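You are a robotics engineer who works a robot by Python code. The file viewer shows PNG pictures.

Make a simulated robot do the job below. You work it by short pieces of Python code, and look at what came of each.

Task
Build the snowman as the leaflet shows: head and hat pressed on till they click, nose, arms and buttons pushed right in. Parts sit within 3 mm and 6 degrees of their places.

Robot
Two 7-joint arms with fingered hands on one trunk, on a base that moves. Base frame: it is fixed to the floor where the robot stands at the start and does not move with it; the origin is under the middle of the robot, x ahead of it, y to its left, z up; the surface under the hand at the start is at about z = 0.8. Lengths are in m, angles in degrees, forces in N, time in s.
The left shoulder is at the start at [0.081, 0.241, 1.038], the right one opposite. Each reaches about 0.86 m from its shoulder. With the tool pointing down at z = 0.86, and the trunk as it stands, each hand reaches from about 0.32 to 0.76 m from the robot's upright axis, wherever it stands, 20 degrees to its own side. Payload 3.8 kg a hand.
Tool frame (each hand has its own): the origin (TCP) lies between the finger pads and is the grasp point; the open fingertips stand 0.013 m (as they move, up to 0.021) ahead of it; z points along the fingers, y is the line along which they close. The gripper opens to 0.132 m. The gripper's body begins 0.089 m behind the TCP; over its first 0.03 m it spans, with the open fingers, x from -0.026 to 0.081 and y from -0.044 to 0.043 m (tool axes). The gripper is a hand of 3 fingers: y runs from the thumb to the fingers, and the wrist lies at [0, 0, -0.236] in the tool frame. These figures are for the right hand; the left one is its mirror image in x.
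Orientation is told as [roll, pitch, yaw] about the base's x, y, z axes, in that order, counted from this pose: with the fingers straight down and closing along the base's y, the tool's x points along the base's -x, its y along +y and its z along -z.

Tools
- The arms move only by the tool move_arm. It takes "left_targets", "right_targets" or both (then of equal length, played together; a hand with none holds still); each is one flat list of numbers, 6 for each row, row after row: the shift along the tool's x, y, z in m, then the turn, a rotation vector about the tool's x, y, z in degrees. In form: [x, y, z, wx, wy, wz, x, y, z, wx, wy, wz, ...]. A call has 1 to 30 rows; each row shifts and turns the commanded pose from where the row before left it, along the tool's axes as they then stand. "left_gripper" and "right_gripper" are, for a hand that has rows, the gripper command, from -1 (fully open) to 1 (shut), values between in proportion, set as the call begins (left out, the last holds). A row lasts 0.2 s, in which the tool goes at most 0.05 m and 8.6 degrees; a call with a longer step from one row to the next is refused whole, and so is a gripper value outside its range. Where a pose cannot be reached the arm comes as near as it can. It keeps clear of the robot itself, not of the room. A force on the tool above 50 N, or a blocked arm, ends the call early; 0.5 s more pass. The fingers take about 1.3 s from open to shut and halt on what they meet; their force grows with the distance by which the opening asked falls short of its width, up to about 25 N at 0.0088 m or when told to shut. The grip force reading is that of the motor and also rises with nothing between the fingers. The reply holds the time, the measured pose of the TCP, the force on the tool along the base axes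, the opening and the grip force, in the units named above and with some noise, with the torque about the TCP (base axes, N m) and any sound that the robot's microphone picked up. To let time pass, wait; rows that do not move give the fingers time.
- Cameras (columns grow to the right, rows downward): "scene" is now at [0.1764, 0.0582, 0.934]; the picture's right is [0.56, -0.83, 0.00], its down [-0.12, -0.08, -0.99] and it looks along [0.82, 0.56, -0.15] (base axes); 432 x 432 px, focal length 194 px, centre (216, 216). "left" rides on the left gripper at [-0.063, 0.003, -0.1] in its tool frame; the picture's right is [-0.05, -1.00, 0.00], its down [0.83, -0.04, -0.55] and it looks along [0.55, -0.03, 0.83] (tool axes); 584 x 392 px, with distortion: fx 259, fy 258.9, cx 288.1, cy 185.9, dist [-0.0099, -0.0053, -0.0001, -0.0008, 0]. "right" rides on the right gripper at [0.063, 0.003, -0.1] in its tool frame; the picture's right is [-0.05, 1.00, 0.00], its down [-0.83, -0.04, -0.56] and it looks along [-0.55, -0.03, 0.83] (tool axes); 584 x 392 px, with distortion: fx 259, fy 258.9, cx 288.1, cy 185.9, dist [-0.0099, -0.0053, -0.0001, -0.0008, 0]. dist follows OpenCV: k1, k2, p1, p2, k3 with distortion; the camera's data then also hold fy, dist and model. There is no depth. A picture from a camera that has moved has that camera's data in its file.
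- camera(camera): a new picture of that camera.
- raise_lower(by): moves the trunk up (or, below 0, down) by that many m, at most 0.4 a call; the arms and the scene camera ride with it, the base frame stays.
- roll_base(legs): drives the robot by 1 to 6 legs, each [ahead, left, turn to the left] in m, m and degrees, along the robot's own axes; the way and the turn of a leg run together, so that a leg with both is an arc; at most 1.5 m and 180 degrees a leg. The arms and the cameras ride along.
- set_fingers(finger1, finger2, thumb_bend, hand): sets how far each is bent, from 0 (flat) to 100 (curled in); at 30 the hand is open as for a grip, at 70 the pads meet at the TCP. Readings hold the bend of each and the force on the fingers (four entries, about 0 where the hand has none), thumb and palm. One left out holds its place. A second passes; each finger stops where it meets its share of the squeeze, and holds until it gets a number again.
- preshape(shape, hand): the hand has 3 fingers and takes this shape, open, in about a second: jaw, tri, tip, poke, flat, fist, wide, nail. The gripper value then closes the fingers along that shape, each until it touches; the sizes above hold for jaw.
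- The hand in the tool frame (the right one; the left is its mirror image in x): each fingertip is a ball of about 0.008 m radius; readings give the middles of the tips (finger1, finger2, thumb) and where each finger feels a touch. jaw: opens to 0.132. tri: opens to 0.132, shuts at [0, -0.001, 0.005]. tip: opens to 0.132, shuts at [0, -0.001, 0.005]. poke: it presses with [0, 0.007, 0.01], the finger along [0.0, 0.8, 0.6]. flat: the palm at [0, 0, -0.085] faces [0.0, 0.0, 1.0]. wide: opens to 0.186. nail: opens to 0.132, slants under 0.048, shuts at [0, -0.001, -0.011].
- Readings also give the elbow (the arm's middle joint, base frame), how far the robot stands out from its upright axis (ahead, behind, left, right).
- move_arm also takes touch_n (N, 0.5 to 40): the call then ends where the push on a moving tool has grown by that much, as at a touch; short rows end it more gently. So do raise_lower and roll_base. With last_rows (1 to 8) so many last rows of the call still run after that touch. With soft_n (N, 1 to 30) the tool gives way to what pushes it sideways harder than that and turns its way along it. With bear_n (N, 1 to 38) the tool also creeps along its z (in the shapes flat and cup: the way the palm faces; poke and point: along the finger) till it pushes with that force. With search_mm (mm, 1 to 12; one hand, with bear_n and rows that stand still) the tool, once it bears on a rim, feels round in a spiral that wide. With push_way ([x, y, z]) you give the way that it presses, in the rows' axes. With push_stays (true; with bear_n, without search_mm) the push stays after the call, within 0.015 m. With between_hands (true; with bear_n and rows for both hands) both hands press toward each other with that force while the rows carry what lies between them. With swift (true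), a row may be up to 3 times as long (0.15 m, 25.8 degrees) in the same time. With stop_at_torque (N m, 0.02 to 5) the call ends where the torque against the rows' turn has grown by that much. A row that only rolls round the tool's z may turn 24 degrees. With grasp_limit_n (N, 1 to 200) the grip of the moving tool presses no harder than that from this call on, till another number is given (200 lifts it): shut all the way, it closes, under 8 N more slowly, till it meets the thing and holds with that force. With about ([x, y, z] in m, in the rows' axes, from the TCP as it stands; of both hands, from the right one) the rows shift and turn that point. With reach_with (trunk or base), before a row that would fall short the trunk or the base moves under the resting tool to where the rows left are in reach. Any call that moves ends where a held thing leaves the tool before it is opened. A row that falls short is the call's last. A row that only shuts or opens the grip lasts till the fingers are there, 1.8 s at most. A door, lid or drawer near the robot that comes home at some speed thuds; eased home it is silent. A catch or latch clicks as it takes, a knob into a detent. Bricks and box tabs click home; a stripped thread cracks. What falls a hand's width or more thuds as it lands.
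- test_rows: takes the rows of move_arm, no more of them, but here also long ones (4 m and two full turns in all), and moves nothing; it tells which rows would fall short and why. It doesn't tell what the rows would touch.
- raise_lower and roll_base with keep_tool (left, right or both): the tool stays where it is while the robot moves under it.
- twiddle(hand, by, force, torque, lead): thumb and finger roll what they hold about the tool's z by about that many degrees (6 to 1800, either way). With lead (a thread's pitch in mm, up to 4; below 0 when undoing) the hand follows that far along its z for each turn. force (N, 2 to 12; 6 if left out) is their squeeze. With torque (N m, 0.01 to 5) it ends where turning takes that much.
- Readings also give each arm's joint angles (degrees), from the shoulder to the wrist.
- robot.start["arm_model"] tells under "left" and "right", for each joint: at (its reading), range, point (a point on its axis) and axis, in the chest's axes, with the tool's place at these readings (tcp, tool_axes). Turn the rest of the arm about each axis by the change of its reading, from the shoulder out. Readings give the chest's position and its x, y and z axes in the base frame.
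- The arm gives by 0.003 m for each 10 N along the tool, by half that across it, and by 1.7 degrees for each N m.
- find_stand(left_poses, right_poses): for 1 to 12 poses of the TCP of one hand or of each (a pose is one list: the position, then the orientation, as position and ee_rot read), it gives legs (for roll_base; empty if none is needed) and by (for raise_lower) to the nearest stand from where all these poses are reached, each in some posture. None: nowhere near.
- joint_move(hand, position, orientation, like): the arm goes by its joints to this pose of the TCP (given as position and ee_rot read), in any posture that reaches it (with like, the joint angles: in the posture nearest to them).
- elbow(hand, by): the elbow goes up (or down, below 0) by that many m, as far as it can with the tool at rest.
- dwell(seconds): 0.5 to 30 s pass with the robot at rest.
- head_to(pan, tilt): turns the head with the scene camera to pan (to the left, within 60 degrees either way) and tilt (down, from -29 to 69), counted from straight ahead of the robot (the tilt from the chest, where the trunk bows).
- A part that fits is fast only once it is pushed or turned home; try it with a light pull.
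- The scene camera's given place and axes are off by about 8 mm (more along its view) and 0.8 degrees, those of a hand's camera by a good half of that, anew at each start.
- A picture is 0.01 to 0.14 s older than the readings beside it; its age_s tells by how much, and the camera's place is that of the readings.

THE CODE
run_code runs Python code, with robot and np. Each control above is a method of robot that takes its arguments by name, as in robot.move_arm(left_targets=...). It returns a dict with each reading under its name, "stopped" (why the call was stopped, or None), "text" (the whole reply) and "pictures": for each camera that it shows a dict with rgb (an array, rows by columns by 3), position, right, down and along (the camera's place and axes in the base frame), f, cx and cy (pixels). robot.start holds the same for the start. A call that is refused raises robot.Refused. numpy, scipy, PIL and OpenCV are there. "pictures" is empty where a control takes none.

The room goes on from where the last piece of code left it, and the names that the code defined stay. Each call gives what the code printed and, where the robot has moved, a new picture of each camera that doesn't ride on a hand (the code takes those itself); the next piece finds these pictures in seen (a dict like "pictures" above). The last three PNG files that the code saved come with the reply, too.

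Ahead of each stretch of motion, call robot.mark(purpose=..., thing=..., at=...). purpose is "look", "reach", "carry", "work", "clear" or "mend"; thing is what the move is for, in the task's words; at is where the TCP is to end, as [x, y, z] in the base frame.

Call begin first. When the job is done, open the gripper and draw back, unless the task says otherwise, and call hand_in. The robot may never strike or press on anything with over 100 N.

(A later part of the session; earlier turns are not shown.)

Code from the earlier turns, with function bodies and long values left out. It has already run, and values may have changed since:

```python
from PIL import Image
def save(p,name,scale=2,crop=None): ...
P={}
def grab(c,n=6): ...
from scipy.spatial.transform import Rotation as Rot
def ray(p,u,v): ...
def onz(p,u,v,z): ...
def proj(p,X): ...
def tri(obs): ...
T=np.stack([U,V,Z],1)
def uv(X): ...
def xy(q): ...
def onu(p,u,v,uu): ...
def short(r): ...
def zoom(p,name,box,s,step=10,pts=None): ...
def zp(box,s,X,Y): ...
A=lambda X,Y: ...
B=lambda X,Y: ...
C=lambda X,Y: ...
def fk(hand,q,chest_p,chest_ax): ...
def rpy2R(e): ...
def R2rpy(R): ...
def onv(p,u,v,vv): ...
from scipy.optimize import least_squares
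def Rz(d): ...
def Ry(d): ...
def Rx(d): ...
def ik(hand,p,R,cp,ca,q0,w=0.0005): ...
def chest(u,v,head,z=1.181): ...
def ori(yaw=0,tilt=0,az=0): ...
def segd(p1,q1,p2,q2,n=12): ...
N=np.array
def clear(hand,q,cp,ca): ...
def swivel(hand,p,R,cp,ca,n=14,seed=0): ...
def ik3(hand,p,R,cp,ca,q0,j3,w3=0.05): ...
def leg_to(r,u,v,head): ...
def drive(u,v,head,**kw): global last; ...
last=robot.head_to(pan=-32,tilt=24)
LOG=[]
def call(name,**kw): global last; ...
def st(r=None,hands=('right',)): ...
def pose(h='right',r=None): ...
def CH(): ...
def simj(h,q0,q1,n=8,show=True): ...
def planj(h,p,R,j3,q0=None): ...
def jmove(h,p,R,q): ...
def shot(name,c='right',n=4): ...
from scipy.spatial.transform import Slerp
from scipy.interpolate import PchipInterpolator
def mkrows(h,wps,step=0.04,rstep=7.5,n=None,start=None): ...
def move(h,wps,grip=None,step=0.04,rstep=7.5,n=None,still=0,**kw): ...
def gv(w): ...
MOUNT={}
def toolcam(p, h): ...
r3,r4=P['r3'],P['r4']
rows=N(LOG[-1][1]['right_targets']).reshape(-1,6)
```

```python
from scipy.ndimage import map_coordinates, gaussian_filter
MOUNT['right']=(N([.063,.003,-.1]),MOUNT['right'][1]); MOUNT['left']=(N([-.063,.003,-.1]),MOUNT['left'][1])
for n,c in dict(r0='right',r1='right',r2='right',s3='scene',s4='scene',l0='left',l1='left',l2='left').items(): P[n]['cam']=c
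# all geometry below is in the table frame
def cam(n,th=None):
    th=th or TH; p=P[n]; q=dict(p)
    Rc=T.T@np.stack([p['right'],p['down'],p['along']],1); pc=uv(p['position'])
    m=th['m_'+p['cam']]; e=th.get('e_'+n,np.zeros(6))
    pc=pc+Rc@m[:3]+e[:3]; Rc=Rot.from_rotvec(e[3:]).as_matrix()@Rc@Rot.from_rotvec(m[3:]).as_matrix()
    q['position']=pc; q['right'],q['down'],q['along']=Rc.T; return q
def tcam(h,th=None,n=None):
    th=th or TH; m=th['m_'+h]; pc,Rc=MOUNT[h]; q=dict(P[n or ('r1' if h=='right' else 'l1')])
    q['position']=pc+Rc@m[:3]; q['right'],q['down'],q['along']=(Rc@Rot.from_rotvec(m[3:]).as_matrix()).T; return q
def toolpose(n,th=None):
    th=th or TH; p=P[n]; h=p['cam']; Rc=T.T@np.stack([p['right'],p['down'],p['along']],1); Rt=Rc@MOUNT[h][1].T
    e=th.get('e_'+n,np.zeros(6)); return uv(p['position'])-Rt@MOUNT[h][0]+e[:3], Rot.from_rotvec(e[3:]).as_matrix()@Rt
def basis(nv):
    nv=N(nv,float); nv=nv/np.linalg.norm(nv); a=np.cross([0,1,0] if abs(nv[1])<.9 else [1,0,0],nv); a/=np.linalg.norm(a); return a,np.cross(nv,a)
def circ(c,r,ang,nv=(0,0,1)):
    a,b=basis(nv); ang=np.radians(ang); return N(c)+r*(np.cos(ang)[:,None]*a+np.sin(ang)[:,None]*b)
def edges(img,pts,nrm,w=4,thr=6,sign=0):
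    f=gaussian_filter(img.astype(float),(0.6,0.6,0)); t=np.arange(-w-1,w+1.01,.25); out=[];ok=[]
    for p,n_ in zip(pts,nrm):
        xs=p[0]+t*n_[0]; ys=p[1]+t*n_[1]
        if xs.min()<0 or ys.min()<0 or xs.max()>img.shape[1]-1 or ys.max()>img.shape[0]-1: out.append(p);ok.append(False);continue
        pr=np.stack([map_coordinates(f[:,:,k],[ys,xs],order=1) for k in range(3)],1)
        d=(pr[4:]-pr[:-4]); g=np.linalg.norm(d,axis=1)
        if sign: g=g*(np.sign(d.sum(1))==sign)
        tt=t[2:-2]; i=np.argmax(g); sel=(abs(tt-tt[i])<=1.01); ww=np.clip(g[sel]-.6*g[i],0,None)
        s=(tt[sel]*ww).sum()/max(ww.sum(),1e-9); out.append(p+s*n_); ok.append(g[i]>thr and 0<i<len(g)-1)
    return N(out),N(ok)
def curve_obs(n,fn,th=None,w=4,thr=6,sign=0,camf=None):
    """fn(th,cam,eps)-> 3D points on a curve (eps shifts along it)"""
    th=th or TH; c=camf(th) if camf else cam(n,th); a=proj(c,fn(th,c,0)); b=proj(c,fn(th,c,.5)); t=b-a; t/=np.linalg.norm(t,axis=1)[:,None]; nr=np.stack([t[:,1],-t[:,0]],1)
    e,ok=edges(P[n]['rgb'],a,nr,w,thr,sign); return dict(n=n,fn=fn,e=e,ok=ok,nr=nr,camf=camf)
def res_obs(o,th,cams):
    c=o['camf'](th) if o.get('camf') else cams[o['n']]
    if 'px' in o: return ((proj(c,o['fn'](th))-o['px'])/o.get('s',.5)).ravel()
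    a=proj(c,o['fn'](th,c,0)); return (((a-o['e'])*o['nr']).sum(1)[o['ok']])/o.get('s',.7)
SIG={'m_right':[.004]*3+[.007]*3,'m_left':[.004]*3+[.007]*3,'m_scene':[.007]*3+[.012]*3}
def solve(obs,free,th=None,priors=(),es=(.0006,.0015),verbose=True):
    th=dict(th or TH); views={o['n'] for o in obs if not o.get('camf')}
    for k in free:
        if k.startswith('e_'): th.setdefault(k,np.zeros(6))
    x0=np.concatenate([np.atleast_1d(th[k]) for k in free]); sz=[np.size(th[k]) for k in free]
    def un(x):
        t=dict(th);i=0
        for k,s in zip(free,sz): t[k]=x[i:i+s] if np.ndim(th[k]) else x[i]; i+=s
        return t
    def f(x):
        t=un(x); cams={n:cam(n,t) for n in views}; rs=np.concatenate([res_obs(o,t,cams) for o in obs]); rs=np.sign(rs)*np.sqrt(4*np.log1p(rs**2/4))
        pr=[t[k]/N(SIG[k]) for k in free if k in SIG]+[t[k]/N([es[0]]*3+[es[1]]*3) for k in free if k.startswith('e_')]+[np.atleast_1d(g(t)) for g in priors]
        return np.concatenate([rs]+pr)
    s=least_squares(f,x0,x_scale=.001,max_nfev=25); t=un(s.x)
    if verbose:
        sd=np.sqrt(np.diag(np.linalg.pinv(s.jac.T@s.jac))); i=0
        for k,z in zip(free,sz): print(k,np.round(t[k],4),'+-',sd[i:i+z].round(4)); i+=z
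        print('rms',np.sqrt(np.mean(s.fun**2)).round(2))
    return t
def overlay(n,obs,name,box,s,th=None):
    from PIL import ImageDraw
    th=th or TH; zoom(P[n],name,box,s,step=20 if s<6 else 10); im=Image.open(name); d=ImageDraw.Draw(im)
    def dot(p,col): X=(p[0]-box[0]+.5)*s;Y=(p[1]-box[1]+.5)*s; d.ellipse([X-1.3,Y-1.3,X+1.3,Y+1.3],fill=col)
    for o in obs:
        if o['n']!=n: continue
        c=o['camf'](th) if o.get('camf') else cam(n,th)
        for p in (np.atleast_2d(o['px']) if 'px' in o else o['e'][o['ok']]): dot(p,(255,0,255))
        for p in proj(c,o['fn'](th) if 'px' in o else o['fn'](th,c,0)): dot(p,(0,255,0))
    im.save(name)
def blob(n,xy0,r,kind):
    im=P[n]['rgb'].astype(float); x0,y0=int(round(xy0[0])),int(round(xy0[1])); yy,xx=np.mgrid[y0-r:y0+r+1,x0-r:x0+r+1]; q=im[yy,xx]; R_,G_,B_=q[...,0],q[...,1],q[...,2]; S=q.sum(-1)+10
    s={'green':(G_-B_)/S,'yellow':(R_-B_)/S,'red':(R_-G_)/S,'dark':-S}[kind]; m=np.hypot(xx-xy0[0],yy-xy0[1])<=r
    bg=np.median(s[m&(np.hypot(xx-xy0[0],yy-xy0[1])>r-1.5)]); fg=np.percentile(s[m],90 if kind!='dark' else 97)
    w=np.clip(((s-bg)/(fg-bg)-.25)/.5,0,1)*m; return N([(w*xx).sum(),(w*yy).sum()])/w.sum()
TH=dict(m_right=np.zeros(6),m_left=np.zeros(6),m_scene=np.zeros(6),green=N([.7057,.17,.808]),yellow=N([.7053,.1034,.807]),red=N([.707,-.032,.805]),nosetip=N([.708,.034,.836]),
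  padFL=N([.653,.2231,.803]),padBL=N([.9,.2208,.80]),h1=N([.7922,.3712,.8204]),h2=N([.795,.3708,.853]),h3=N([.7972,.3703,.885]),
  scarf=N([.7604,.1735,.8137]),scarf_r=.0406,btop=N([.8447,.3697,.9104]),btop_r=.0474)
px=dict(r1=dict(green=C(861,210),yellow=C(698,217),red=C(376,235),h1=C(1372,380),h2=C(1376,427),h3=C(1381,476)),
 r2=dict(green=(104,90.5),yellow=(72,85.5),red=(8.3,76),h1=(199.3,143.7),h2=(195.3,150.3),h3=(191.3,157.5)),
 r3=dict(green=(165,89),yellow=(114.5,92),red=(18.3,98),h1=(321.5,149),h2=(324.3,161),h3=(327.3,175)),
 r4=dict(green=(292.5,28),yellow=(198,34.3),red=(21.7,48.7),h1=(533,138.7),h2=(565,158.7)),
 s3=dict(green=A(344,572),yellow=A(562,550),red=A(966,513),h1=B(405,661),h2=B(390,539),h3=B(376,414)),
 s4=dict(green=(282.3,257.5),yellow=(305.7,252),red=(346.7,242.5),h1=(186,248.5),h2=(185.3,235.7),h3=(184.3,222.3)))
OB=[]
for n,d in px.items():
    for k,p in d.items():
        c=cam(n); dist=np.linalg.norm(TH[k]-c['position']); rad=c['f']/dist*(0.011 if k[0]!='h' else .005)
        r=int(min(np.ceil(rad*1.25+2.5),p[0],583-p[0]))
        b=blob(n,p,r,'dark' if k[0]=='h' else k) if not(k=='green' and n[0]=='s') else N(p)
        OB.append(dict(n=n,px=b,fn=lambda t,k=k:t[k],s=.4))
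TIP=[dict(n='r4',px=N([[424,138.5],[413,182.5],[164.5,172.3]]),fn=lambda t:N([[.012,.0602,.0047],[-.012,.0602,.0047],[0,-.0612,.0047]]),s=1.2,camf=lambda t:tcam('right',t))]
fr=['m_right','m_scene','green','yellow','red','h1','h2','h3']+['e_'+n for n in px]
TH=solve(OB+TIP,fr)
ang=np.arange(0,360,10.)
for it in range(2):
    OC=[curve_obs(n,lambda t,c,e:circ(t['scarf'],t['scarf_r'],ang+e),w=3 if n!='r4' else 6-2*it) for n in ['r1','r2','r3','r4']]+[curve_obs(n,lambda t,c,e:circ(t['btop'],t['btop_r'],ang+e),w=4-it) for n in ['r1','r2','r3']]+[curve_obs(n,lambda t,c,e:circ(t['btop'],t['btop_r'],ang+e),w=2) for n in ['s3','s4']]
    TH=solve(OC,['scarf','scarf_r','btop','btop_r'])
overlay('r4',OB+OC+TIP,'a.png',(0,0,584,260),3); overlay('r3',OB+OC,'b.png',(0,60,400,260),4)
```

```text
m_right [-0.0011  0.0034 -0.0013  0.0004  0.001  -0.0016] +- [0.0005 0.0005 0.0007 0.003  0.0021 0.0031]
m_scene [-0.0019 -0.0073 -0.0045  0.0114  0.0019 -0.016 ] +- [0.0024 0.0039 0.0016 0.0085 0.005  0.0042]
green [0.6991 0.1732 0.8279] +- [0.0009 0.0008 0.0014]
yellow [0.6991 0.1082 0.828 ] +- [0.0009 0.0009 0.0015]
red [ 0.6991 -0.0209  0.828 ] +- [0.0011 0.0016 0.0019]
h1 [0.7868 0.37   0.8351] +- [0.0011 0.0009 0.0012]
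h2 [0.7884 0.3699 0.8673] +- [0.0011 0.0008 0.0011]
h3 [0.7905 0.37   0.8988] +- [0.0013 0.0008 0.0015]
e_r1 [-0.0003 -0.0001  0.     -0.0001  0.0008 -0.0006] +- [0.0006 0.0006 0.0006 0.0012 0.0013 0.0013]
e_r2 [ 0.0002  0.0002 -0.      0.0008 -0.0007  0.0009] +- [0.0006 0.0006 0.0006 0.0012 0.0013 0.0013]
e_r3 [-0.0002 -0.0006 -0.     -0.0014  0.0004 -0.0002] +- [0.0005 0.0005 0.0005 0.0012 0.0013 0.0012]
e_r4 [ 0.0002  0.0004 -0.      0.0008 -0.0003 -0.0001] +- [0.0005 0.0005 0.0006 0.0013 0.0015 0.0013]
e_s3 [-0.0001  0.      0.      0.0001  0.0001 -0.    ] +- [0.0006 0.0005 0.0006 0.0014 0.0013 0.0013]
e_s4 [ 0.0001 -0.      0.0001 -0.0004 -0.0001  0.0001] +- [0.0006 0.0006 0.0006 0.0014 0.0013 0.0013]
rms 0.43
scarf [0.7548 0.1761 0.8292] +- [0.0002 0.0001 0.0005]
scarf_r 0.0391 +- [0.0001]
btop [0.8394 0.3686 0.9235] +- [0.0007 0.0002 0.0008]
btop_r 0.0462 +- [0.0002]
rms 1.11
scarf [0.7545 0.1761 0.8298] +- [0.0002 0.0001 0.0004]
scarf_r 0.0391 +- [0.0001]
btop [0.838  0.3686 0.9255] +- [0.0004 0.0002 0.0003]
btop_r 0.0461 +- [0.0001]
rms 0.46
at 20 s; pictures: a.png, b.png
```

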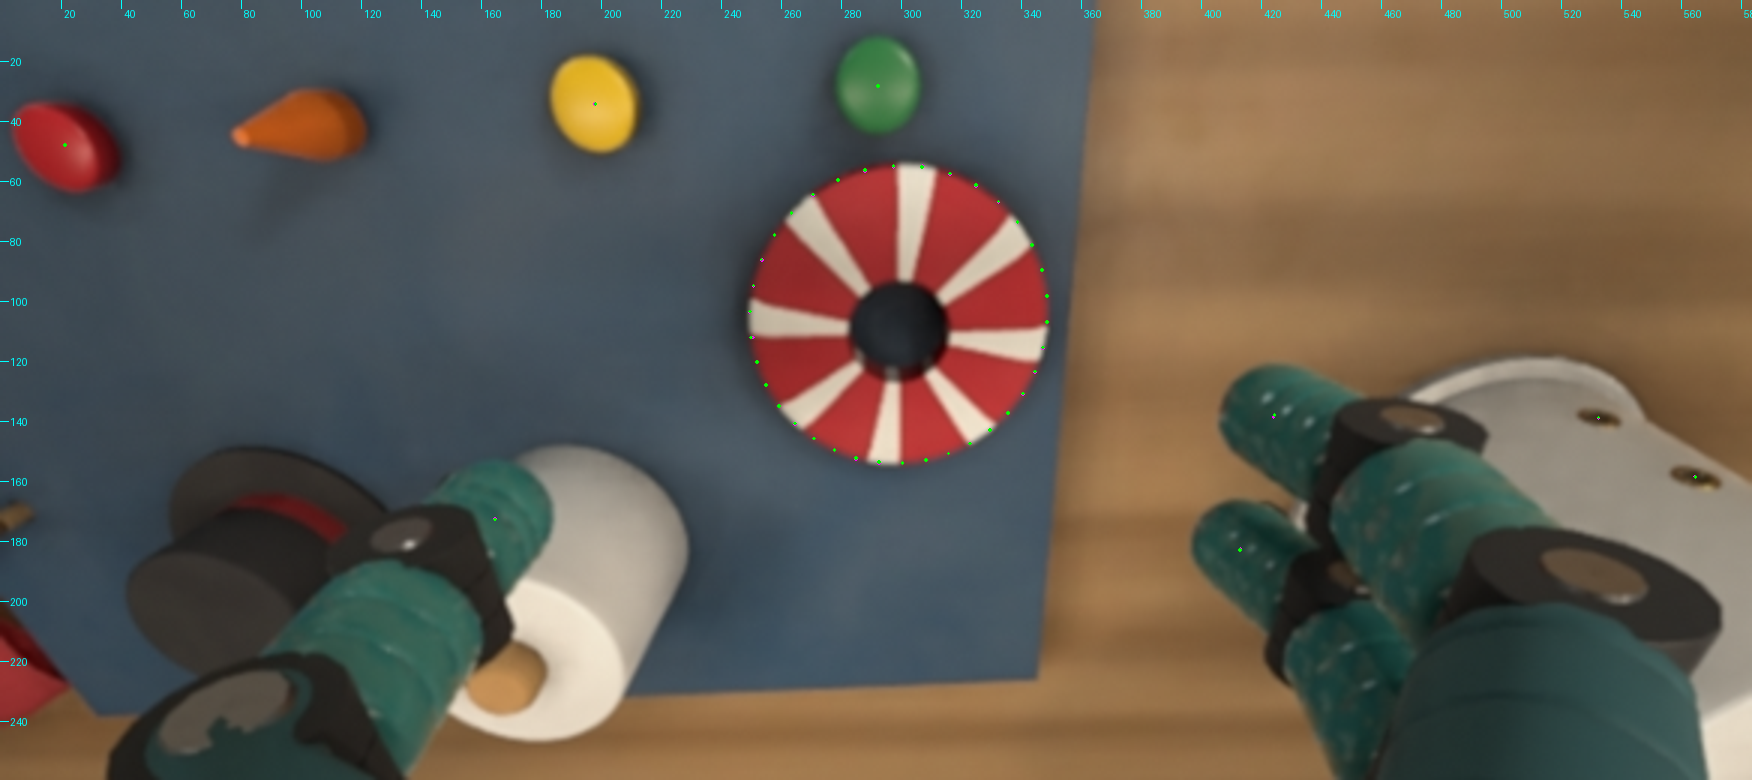

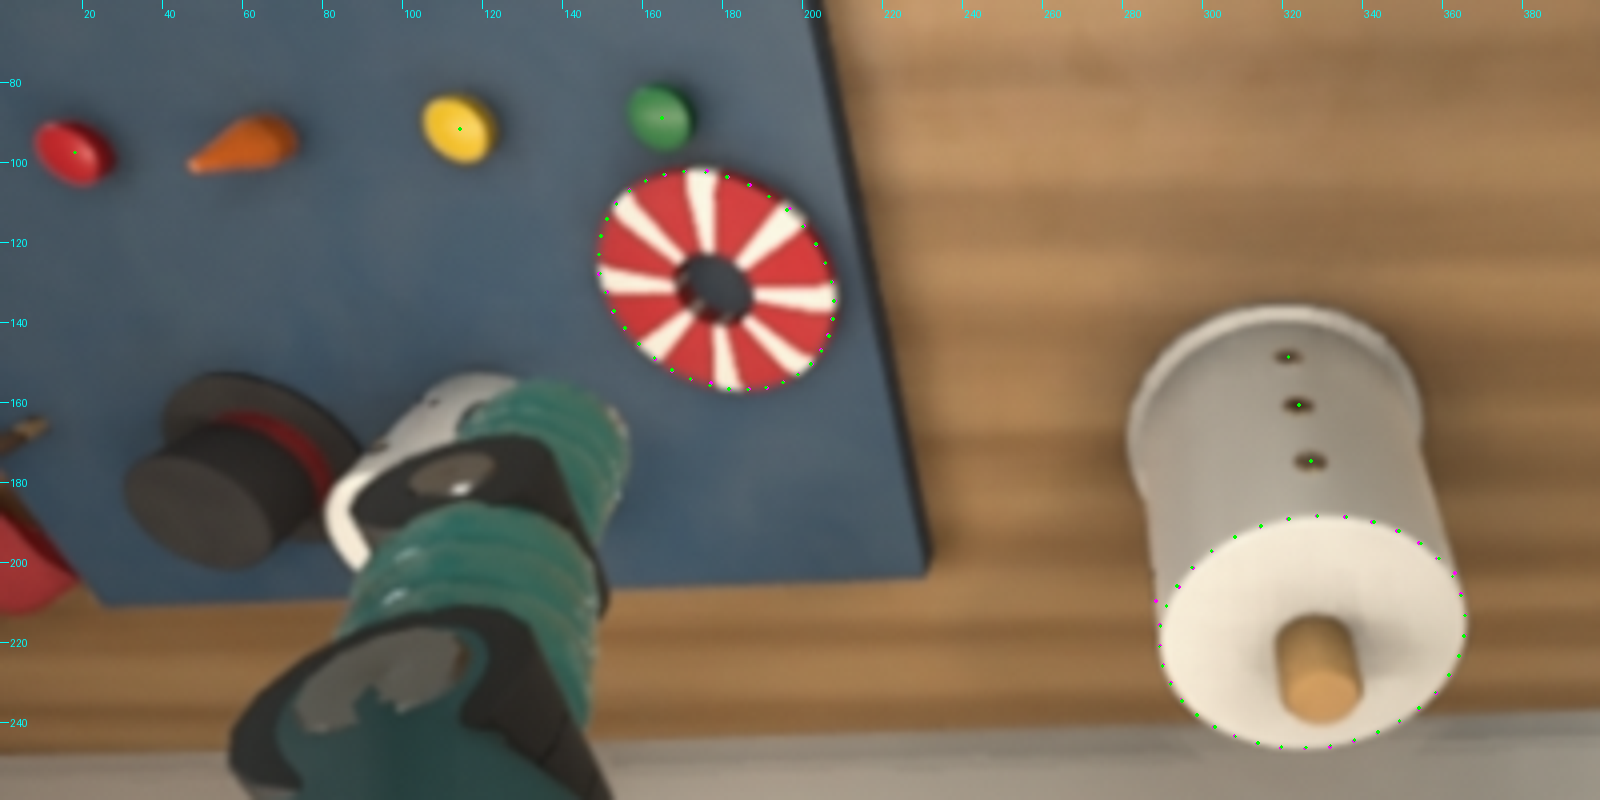

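```python
for n in ['scene','s1','s2']: P[n]['cam']='scene'
def tr(*o):
    X,e=tri([(cam(n),u,v) for n,(u,v) in o]); return X,e
Z3=lambda X,Y: zp((0,60),4,X,Y); Z4=lambda X,Y: zp((0,0),3,X,Y); h2x=lambda X,Y,s=2:(X/s-.5,Y/s-.5)
print('padBL',tr(('r3',Z3(926,576)),('r4',Z4(1038,680)),('r1',C(1058,568)),('s3',A(73,323))))
print('padBR',tr(('r3',Z3(103,606)),('r4',Z4(99,715)),('s3',A(908,266))))
print('padFL',tr(('r3',h2x(398,84)),('r1',C(977,68)),('s3',A(207,733))))
print('nosetip',tr(('r3',Z3(193,166)),('r4',Z4(239,136)),('r1',C(505,262)),('s3',A(787,440))))
print('headpeg',tr(('r4',Z4(503,686)),('r1',C(645,559)),('s3',A(531,184)),('r2',h2x(104,295))))
print('hattop',tr(('r3',Z3(198,511)),('r4',Z4(212,612)),('s3',A(767,260))))
print('bodypeg',tr(('r3',Z3(1323,697)),('r1',C(1389,657)),('s3',B(381,151)),('r2',h2x(368,377))))
print('stickF base',tr(('r3',Z3(43,427)),('r4',Z4(30,514)),('s3',A(988,362))))
print('stickN base',tr(('r1',C(232,256)),('s3',A(1138,497))),'top',tr(('r1',C(92,347)),('s3',A(1216,268))))
print('leaf TL',tr(('s3',h2x(1056,357,2.5)),('r1',h2x(85,258)),('scene',h2x(558,281,2.3)),('s1',h2x(96,298,2.5)),('s2',h2x(68,461))))
print('leaf TR',tr(('s1',h2x(644,388,2.5)),('r0',h2x(356,660)),('s2',h2x(513,440))))
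print('gun tip',tr(('s3',h2x(702,781,2.5)),('r1',h2x(420,50))))
print('shelf',tr(('scene',h2x(870,62,2.3)),('s1',h2x(465,182,2.5)),('s2',h2x(370,247))))
print('table BL',tr(('r1',h2x(835,444)),('r2',h2x(629,437)),('s3',h2x(147,551,2.5))))
P['s5']=grab('scene',5); P['s5']['cam']='scene'
zoom(P['s4'],'a.png',(240,190,400,280),9)
```

```text
padBL (array([0.8879, 0.2235, 0.8204]), [0.0004, 0.0014, 0.0016, 0.0011])
padBR (array([ 0.8872, -0.134 ,  0.8225]), [0.0008, 0.0005, 0.0004])
padFL (array([0.6498, 0.2244, 0.8194]), [0.0004, 0.0006, 0.001])
nosetip (array([0.699 , 0.0444, 0.8593]), [0.0008, 0.0005, 0.0012, 0.0002])
headpeg (array([0.8153, 0.0769, 0.8952]), [0.0002, 0.0005, 0.001, 0.0015])
hattop (array([ 0.8141, -0.0175,  0.863 ]), [0.0013, 0.0016, 0.0005])
bodypeg (array([0.8371, 0.3686, 0.9492]), [0.0008, 0.0004, 0.0006, 0.0013])
stickF base (array([ 0.8006, -0.1055,  0.8215]), [0.0002, 0.0012, 0.001])
stickN base (array([ 0.7067, -0.0874,  0.8233]), [0.0004, 0.0004]) top (array([ 0.7053, -0.0911,  0.902 ]), [0.0027, 0.0027])
leaf TL (array([0.559 , 0.0055, 1.0646]), [0.0003, 0.002, 0.0009, 0.0009, 0.0007])
leaf TR (array([ 0.5573, -0.4123,  1.0661]), [0.0013, 0.0007, 0.0019])
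gun tip (array([0.4598, 0.2224, 0.9335]), [0.0003, 0.0003])
shelf (array([ 0.7841, -0.3062,  1.3504]), [0.0025, 0.0011, 0.0017])
table BL (array([0.992 , 0.6919, 0.804 ]), [0.0018, 0.0011, 0.0007])
at 20 s; pictures: a.png
```

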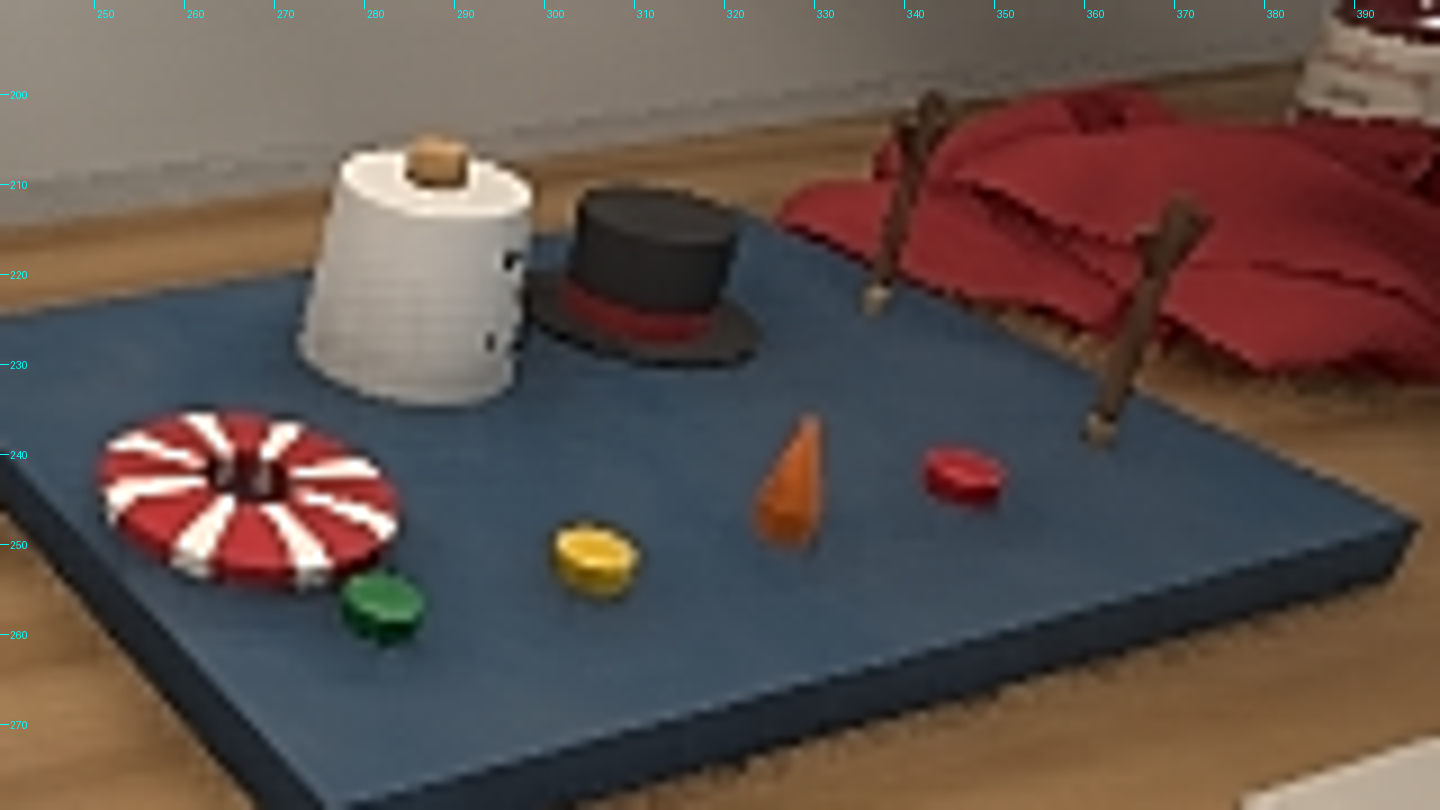

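```python
OBS={'leafTop':(N([.559,.006,1.066]),N([.559,-.42,1.066]),0.005),'leafSide':(N([.559,.006,1.066]),N([.41,.006,.80]),0.005),
 'gun':(N([.46,.21,.934]),N([.458,.04,.934]),0.026),'shelf':(N([.785,.66,1.355]),N([.785,-.31,1.355]),0.012)}
def clear(hand,q,cp,ca):
    p,R,pts,_=fk(hand,q,cp,ca); pts=uv(pts); p=uv(p); R=T.T@R
    links=[(pts[1],pts[3],.05),(pts[3],pts[5],.047),(pts[5],p-R[:,2]*.1,.045)]
    out={k:min(segd(a,b,o[0],o[1])-rr-o[2] for a,b,rr in links) for k,o in OBS.items()}
    out['table']=min(pts[3][2]-.05,pts[5][2]-.045)-.80
    k=min(out,key=out.get); return round(out[k],3),k
def pose(h='right',r=None):
    if r is not None: return N(r[h+'_position']),rpy2R(r[h+'_ee_rot'])
    p=robot.camera(camera=h)['pictures'][h]; Rc=np.stack([p['right'],p['down'],p['along']],1); Rt=Rot.from_matrix(Rc@MOUNT[h][1].T).as_matrix()
    return p['position']-Rt@MOUNT[h][0],Rt
def cp_(h='right'):
    p,R=pose(h); R=T.T@R; print(h,'by camera',uv(p),'z',R[:,2].round(4),'y',R[:,1].round(4)); return uv(p),R
move('right',[([.7545,.1761,.853],ori(0))],grip=gv(.093),step=0.025); st(); cp_()
save(shot('r5'),'a.png',2)
```

```text
[ move_arm ] right joints allow a turn about the tool's z of : [220.0, -120.0]
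t 20.9 base [0.2097 0.4439] 12.2 chest z 1.1794 stops 1
right tcp [0.7578 0.179  0.8529] z [-0.002 -0.002 -1.   ] y [ 0.003  1.    -0.002] F [ 0.1  0.9 -1.3] Tq [ 0.   -0.02  0.02]
   q [89.3, 73.2, -103.0, 89.3, 100.9, -60.6, -47.2] elbow [0.543 0.026 1.231] clr 0.094 leafTop
   w 0.0901 gf 0.0 jaw bend [42.0, 42.0, 43.0] ff [0.0, 0.0, 0.0, 0.0, 0.0, 0.0] tips [[0.0118, 0.0543, 0.0046], [-0.0124, 0.0537, 0.0044], [0.0003, -0.0561, 0.0038]]
right by camera [0.7569 0.1787 0.8525] z [-0.0007 -0.0012 -1.    ] y [ 0.0039  1.     -0.0012]
at 21 s; pictures: scene, a.png
```

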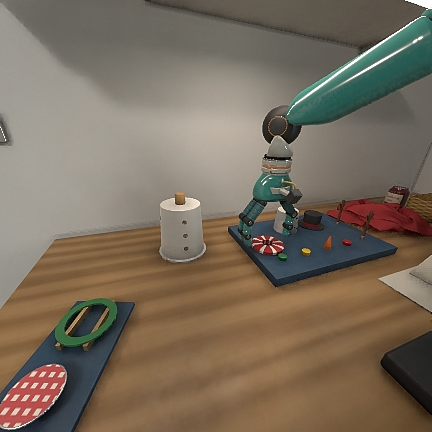

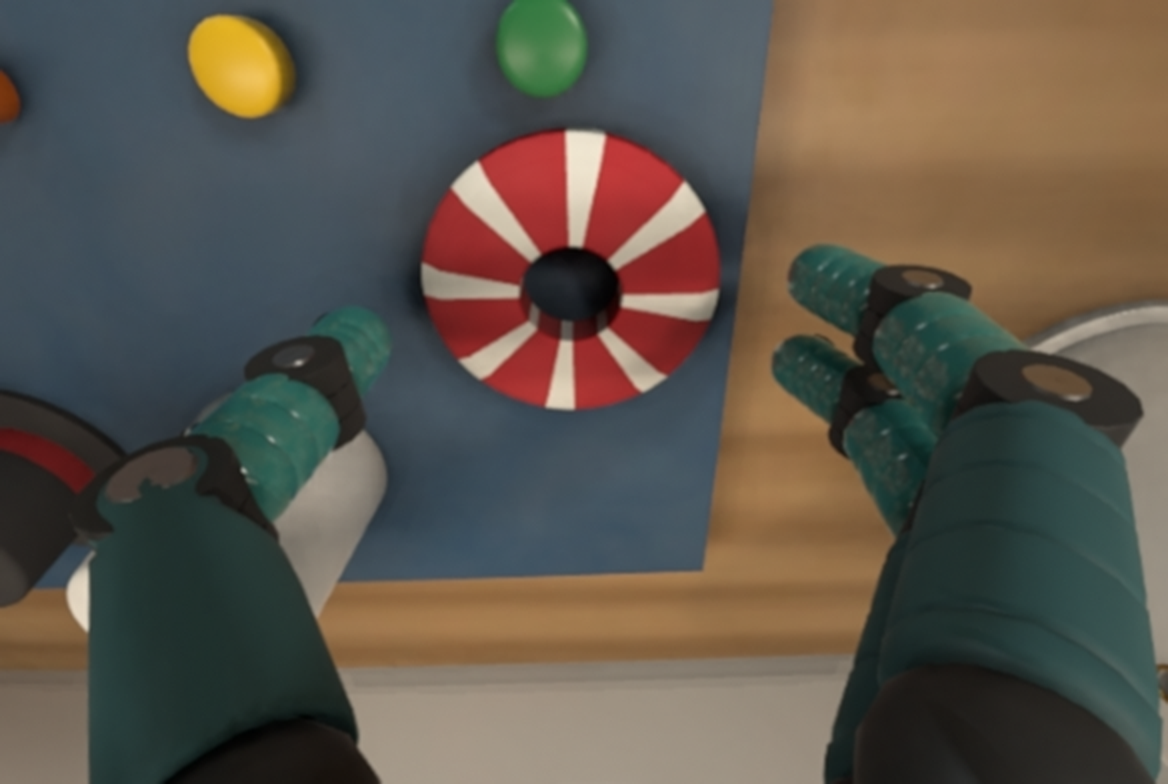

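```python
TH['e_r5']=np.zeros(6)
for it in range(2):
    o5=[curve_obs('r5',lambda t,c,e:circ(t['scarf'],t['scarf_r'],ang+e),w=6-3*it)]
    b5=[dict(n='r5',px=blob('r5',(120.5,33),32,'yellow'),fn=lambda t:t['yellow'],s=.6)]
    TH=solve(OB+TIP+OC+o5+b5,fr+['e_r5','scarf','scarf_r','btop','btop_r'],verbose=it==1)
OC+=o5; OB+=b5
print(toolpose('r5'))
```

```text
m_right [-0.0012  0.0036 -0.0013  0.0022  0.0017 -0.0025] +- [0.0004 0.0005 0.0007 0.0023 0.0017 0.0028]
m_scene [-0.0008 -0.0065 -0.0052  0.0127  0.     -0.0154] +- [0.0022 0.0025 0.0013 0.0054 0.0045 0.0033]
green [0.6987 0.1732 0.8277] +- [0.0007 0.0006 0.0012]
yellow [0.6986 0.1083 0.8279] +- [0.0007 0.0008 0.0012]
red [ 0.6989 -0.021   0.8278] +- [0.0009 0.0013 0.0015]
h1 [0.7862 0.37   0.8349] +- [0.0009 0.0007 0.001 ]
h2 [0.7879 0.3699 0.8671] +- [0.0009 0.0007 0.001 ]
h3 [0.79   0.37   0.8987] +- [0.0011 0.0007 0.0013]
e_r1 [-0.0002 -0.0001  0.0002 -0.0002  0.0003 -0.0011] +- [0.0006 0.0005 0.0006 0.0011 0.0012 0.0012]
e_r2 [ 0.0003  0.0003 -0.      0.0007 -0.0005  0.0012] +- [0.0006 0.0005 0.0006 0.0011 0.0012 0.0012]
e_r3 [-0.0002 -0.0006 -0.0003 -0.0015  0.0007 -0.0004] +- [0.0005 0.0004 0.0004 0.0011 0.0012 0.0011]
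e_r4 [ 0.      0.0004 -0.0002  0.0011 -0.     -0.0003] +- [0.0004 0.0004 0.0004 0.0012 0.0014 0.0012]
e_s3 [-0.0001  0.      0.      0.0002  0.      0.    ] +- [0.0006 0.0005 0.0005 0.0013 0.0013 0.0013]
e_s4 [ 0.0001 -0.      0.     -0.0004 -0.0001  0.0001] +- [0.0006 0.0005 0.0005 0.0013 0.0013 0.0013]
e_r5 [ 0.0001  0.0001  0.0003  0.0001 -0.0001  0.0006] +- [0.0005 0.0005 0.0005 0.0014 0.0014 0.0014]
scarf [0.7542 0.1761 0.8295] +- [0.0007 0.0006 0.001 ]
scarf_r 0.0391 +- [0.0001]
btop [0.8373 0.3687 0.9256] +- [0.001  0.0006 0.0011]
btop_r 0.046 +- [0.0002]
rms 0.43
(array([0.757 , 0.1788, 0.8527]), array([[-1.    ,  0.0034, -0.0006],
       [ 0.0032,  1.    , -0.001 ],
       [ 0.0006, -0.0012, -0.9999]]))
at 21 s; pictures: none, as the robot has not moved
```

```python
def mark(p,t,at): robot.mark(purpose=p,thing=t,at=[round(float(x),4) for x in xy(at)])
def hold(h,n=3,grip=None,**kw):
    a={h+'_targets':[0.]*(6*n)}
    if grip is not None: a[h+'_gripper']=float(grip)
    return call('move_arm',**a,**kw)
mark('reach','the scarf',[.7542,.1761,.833])
move('right',[([.7542,.1755,.842],None),([.7542,.1755,.8315],None)],step=0.004,touch_n=2.5); st(); cp_()
```

```text
[ move_arm ] right joints allow a turn about the tool's z of : [220.0, -120.0]
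t 22.5 base [0.2096 0.4439] 12.2 chest z 1.1796 stops 1
right tcp [0.7538 0.1768 0.833 ] z [-0.002 -0.002 -1.   ] y [ 0.003  1.    -0.002] F [ 0.4 -0.8  0.3] Tq [-0.04  0.02 -0.01]
   q [88.3, 72.2, -105.1, 88.7, 100.6, -57.6, -47.2] elbow [0.549 0.024 1.225] clr 0.086 leafTop
   w 0.0907 gf 0.0 jaw bend [42.0, 42.0, 43.0] ff [0.0, 0.1, 0.0, 0.0, 0.1, 0.0] tips [[0.0124, 0.0549, 0.0054], [-0.0125, 0.0549, 0.005], [0.0003, -0.0561, 0.0038]]
right by camera [0.7526 0.1772 0.8327] z [-0.0006 -0.0005 -1.    ] y [ 0.0049  1.     -0.0005]
at 22 s; pictures: scene
```

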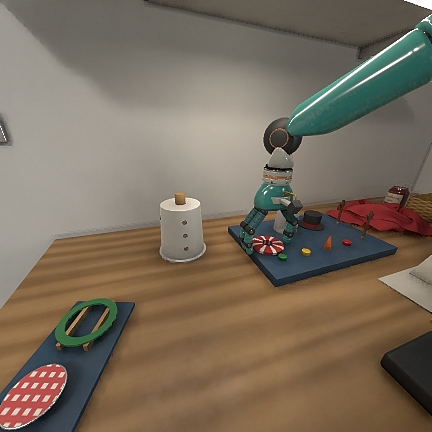

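```python
move('right',[([.7537,.1765,.8318],None)],grip=1,n=1,still=2,grasp_limit_n=10); st(); cp_()
save(shot('r6'),'a.png',2)
```

```text
[ move_arm ] left_mean force : [-0.13, 0.01, -0.04]
   [ move_arm ] right_mean force : [-0.22, 0.03, 2.54]
   [ move_arm ] right_touch : [[0.0088, 0.046, 0.0135], [-0.0138, 0.0461, 0.0132], [-0.0001, -0.054, 0.0127]]
   [ move_arm ] right joints allow a turn about the tool's z of : [220.0, -120.0]
t 23.5 base [0.2096 0.4439] 12.2 chest z 1.1796 stops 1
right tcp [0.7575 0.1777 0.8331] z [ 0.  0. -1.] y [0.003 1.    0.   ] F [-0.2  0.8  2.4] Tq [-0.01  0.03  0.04]
   q [88.2, 72.1, -104.9, 88.4, 100.7, -57.7, -47.5] elbow [0.549 0.027 1.225] clr 0.086 leafTop
   w 0.0782 gf 0.0 jaw bend [47.0, 47.0, 45.0] ff [1.5, 1.4, 0.0, 0.0, 1.5, 0.1] tips [[0.0117, 0.045, 0.0049], [-0.0121, 0.0455, 0.0049], [0.0005, -0.0493, 0.0038]]
right by camera [0.7547 0.1786 0.8331] z [-0.0012 -0.0005 -1.    ] y [ 0.0028  1.     -0.0005]
at 23 s; pictures: scene, a.png
```

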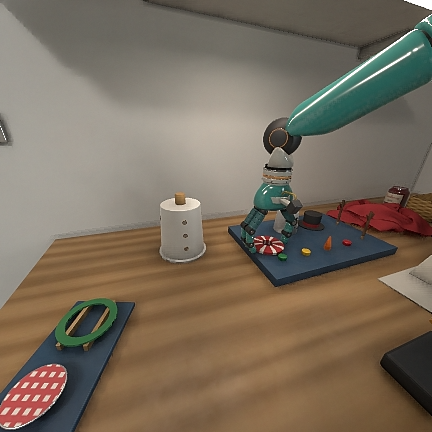

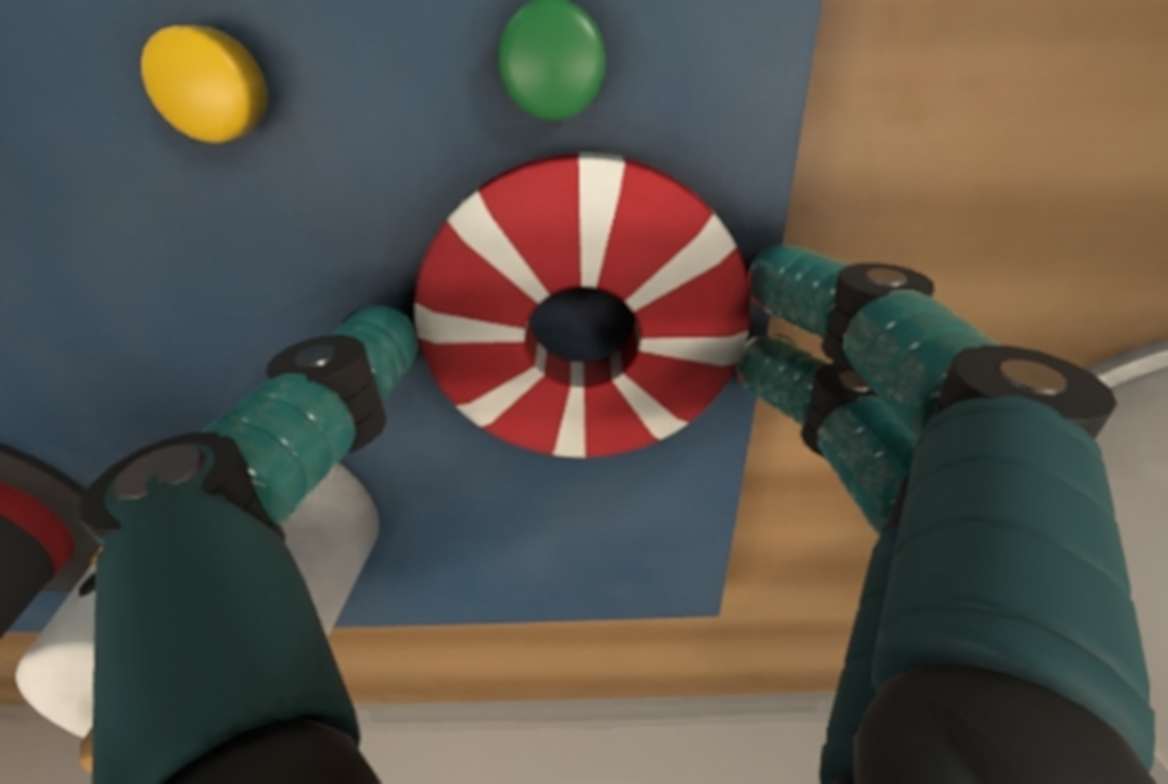

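```python
hold('right',3,grip=1); st(); cp_()
```

```text
[ move_arm ] left_mean force : [-0.07, -0.06, -0.18]
   [ move_arm ] right_mean force : [-0.36, 0.9, 3.06]
   [ move_arm ] right_touch : [[0.01, 0.0407, 0.0074], [-0.0122, 0.0432, 0.0095], [0.0004, -0.0411, 0.0083]]
   [ move_arm ] right joints allow a turn about the tool's z of : [220.0, -120.0]
t 24.6 base [0.2096 0.4439] 12.2 chest z 1.1807 stops 1
right tcp [0.7574 0.1778 0.8334] z [-0.002 -0.002 -1.   ] y [ 0.003  1.    -0.002] F [-0.2  1.3  3.3] Tq [-0.2   0.    0.01]
   q [88.3, 72.1, -105.0, 88.4, 100.6, -57.8, -47.3] elbow [0.549 0.027 1.225] clr 0.088 leafTop
   w 0.0711 gf 9.6 jaw bend [47.0, 47.0, 50.0] ff [4.6, 4.3, 0.0, 0.1, 9.0, 0.1] tips [[0.0117, 0.045, 0.0049], [-0.0123, 0.0445, 0.0048], [0.0, -0.0424, 0.0046]]
right by camera [0.754  0.1764 0.8333] z [ 0.0001 -0.0025 -1.    ] y [ 0.0036  1.     -0.0025]
at 25 s; pictures: scene
```

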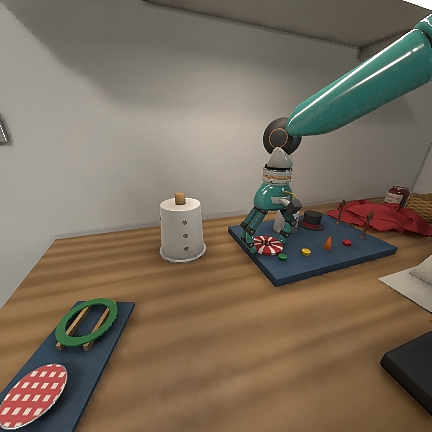

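```python
mark('carry','the scarf',[.8373,.3687,.94])
move('right',[([.754,.1764,.85],None)],step=0.009); st()
if last['right_grip_force']>5 and last['right_grip_width']>0.06:
    move('right',[([.758,.20,.93],None),([.79,.30,.985],ori(0)),([.8373,.3687,.982],ori(0))],step=0.03); st(); cp_()
save(shot('r7'),'a.png',2); zoom(shot('s6','scene'),'b.png',(130,150,240,270),8)
```

```text
[ move_arm ] right_touch : [[0.0096, 0.0391, 0.0052], [-0.0099, 0.0393, 0.0047], [0.0017, -0.0374, 0.0039]]
   [ move_arm ] right joints allow a turn about the tool's z of : [220.0, -120.0]
t 25.5 base [0.2096 0.4439] 12.2 chest z 1.1806 stops 1
right tcp [0.7565 0.1762 0.8481] z [-0.002 -0.002 -1.   ] y [ 0.005  1.    -0.002] F [0.2 0.4 0.2] Tq [ 0.03  0.03 -0.03]
   q [89.5, 73.4, -104.2, 89.5, 101.1, -59.6, -47.4] elbow [0.546 0.023 1.23 ] clr 0.094 leafTop
   w 0.0693 gf 10.2 jaw bend [48.0, 48.0, 50.0] ff [5.2, 4.6, 0.1, 0.1, 9.5, 0.0] tips [[0.0127, 0.0429, 0.0043], [-0.0122, 0.044, 0.005], [0.0, -0.0424, 0.0046]]
   [ move_arm ] right_touch : [[0.0108, 0.0393, 0.0047], [-0.0104, 0.0381, 0.005], [0.0022, -0.0375, 0.0039]]
   [ move_arm ] right joints allow a turn about the tool's z of : [230.0, -120.0]
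t 27.9 base [0.2096 0.4439] 12.2 chest z 1.1809 stops 1
right tcp [0.8385 0.3698 0.9814] z [ 0.007  0.004 -1.   ] y [-0.004  1.     0.003] F [-0.6 -0.2 -0.1] Tq [-0.02 -0.02  0.02]
   q [102.7, 45.1, -95.2, 58.5, 109.7, -80.5, -46.5] elbow [0.606 0.182 1.255] clr 0.069 shelf
   w 0.0692 gf 9.8 jaw bend [48.0, 48.0, 50.0] ff [5.0, 4.7, 0.0, 0.0, 9.3, 0.0] tips [[0.0127, 0.0429, 0.0043], [-0.0122, 0.044, 0.005], [0.0, -0.0424, 0.0046]]
right by camera [0.8377 0.3683 0.9817] z [ 0.0064  0.0023 -1.    ] y [-0.0041  1.      0.0022]
at 28 s; pictures: scene, a.png, b.png
```

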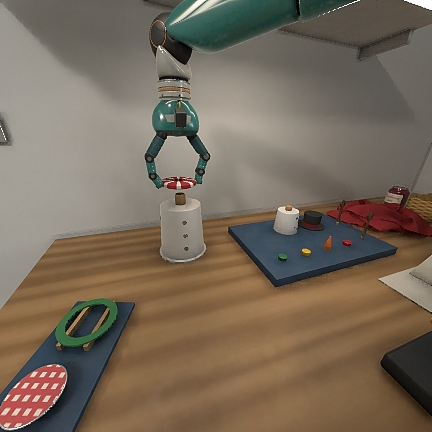

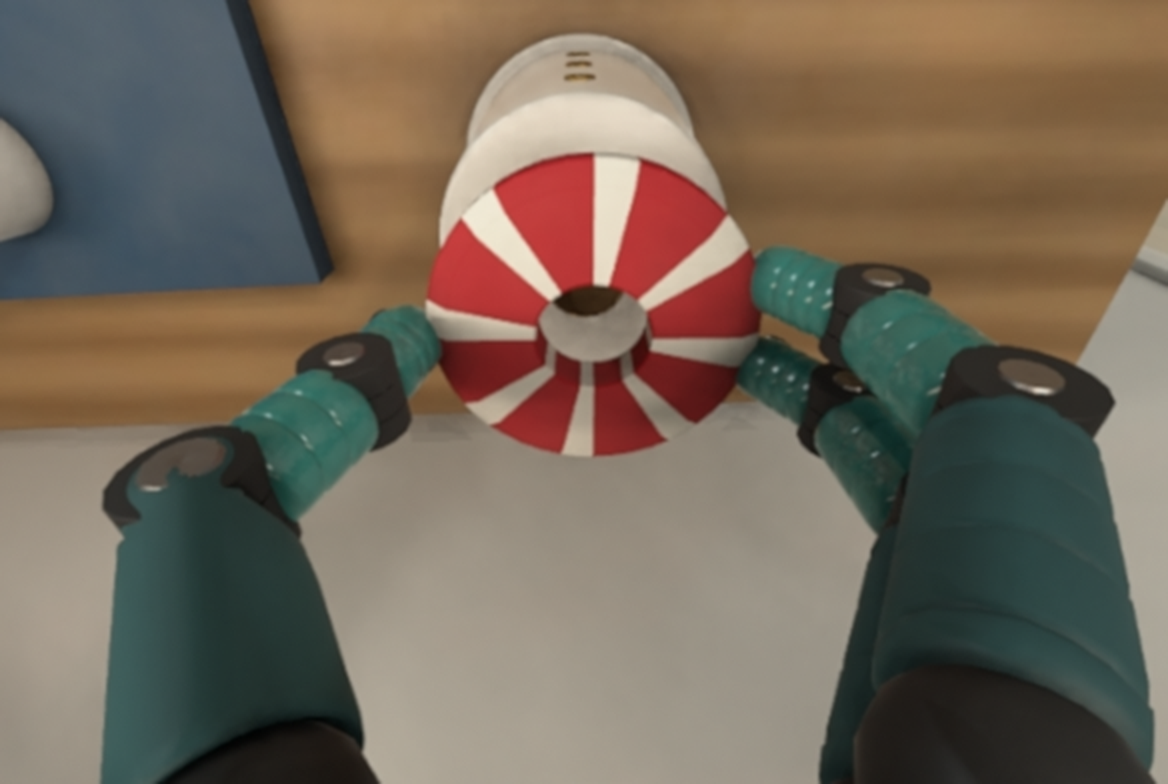

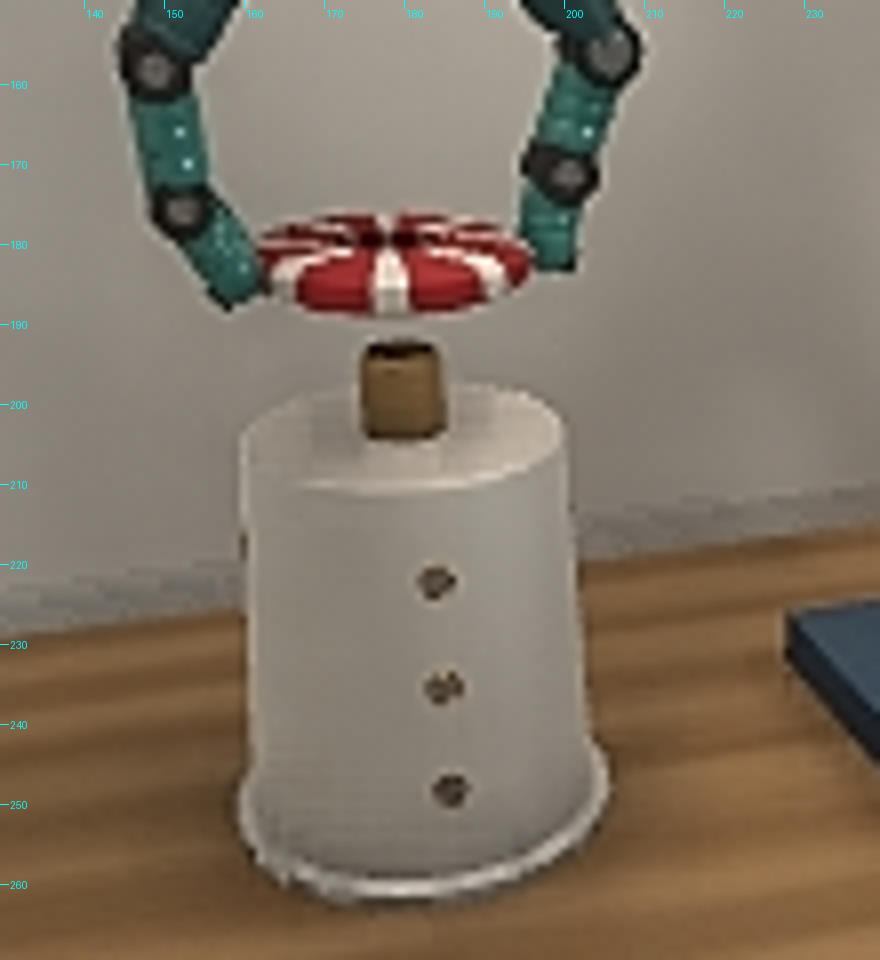

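```python
TH['e_r7']=np.zeros(6); TH['ring']=N([.8377,.369,.979]); TH['ring_ri']=.013
ang2=np.arange(0,360,10.)
a_near=np.arange(110,251,7.)
print(circ([0,0,0],1,N([0.,90])))
for it in range(3):
    o7=[curve_obs('r7',lambda t,c,e:circ(t['btop'],t['btop_r'],a_near+e),w=5-it)]
    g7=[curve_obs('r7',lambda t,c,e:circ(t['ring'],t['scarf_r'],ang2+e),w=5-it),curve_obs('r7',lambda t,c,e:circ(t['ring'],t['ring_ri'],ang2+e),w=4-it)]
    TH=solve(g7,['ring','ring_ri'],verbose=it==2)
hb=[dict(n='r7',px=N([[288.7,26.3],[289,31.3],[289.6,38.3]]),fn=lambda t:N([t['h1'],t['h2'],t['h3']]),s=.7)]
TH=solve(OB+TIP+OC+o7+g7+hb,fr+['e_r5','e_r7','scarf','scarf_r','btop','btop_r','ring','ring_ri'])
OC+=o7; OB+=hb
pt,Rt=toolpose('r7'); print('ring in tool',Rt.T@(TH['ring']-pt),'offset to axis',TH['btop']-TH['ring'])
overlay('r7',o7+g7+hb,'a.png',(190,0,400,250),4)
```

```text
[[1. 0. 0.]
 [0. 1. 0.]]
ring [0.8368 0.3709 0.9777] +- [0.0001 0.0001 0.0002]
ring_ri 0.0127 +- [0.0001]
rms 1.2
m_right [-0.0012  0.0037 -0.0012  0.0029  0.0021 -0.0035] +- [0.0004 0.0004 0.0007 0.0019 0.0016 0.0024]
m_scene [-0.0009 -0.0064 -0.0051  0.0124 -0.0002 -0.0167] +- [0.0022 0.0025 0.0012 0.0053 0.0043 0.0031]
green [0.6987 0.1732 0.8277] +- [0.0007 0.0006 0.0011]
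yellow [0.6987 0.1083 0.8279] +- [0.0007 0.0007 0.0012]
red [ 0.6991 -0.021   0.8279] +- [0.0009 0.0013 0.0015]
h1 [0.7859 0.37   0.8349] +- [0.0008 0.0006 0.001 ]
h2 [0.7876 0.37   0.867 ] +- [0.0007 0.0006 0.0009]
h3 [0.7898 0.3701 0.8985] +- [0.0007 0.0006 0.0011]
e_r1 [-0.0001 -0.0002  0.0002 -0.0003  0.0001 -0.0011] +- [0.0005 0.0005 0.0005 0.0011 0.0012 0.0012]
e_r2 [ 0.0002  0.0004 -0.      0.0007 -0.0004  0.0012] +- [0.0006 0.0005 0.0006 0.0011 0.0012 0.0012]
e_r3 [-0.0002 -0.0006 -0.0003 -0.0015  0.0008 -0.0003] +- [0.0004 0.0004 0.0004 0.0011 0.0012 0.0011]
e_r4 [ 0.      0.0005 -0.0002  0.0011 -0.0001 -0.    ] +- [0.0004 0.0004 0.0004 0.0012 0.0014 0.0012]
e_s3 [-0.0001  0.      0.      0.0002 -0.0001  0.    ] +- [0.0006 0.0005 0.0005 0.0013 0.0013 0.0013]
e_s4 [ 0.0001 -0.      0.     -0.0004 -0.      0.0001] +- [0.0006 0.0005 0.0005 0.0013 0.0013 0.0013]
e_r5 [ 0.0001  0.0002  0.0002  0.0001 -0.0001  0.0007] +- [0.0004 0.0004 0.0005 0.0014 0.0014 0.0014]
e_r7 [-0.     -0.0003 -0.     -0.0001  0.0001 -0.0002] +- [0.0004 0.0004 0.0005 0.0014 0.0014 0.0015]
scarf [0.7542 0.1762 0.8294] +- [0.0007 0.0006 0.0009]
scarf_r 0.0391 +- [0.0001]
btop [0.8375 0.3689 0.9251] +- [0.0007 0.0005 0.0009]
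btop_r 0.046 +- [0.0002]
ring [0.8368 0.3706 0.9776] +- [0.0007 0.0005 0.0009]
ring_ri 0.0127 +- [0.0001]
rms 0.56
ring in tool [0.0009 0.0025 0.004 ] offset to axis [ 0.0007 -0.0017 -0.0525]
at 28 s; pictures: a.png
```

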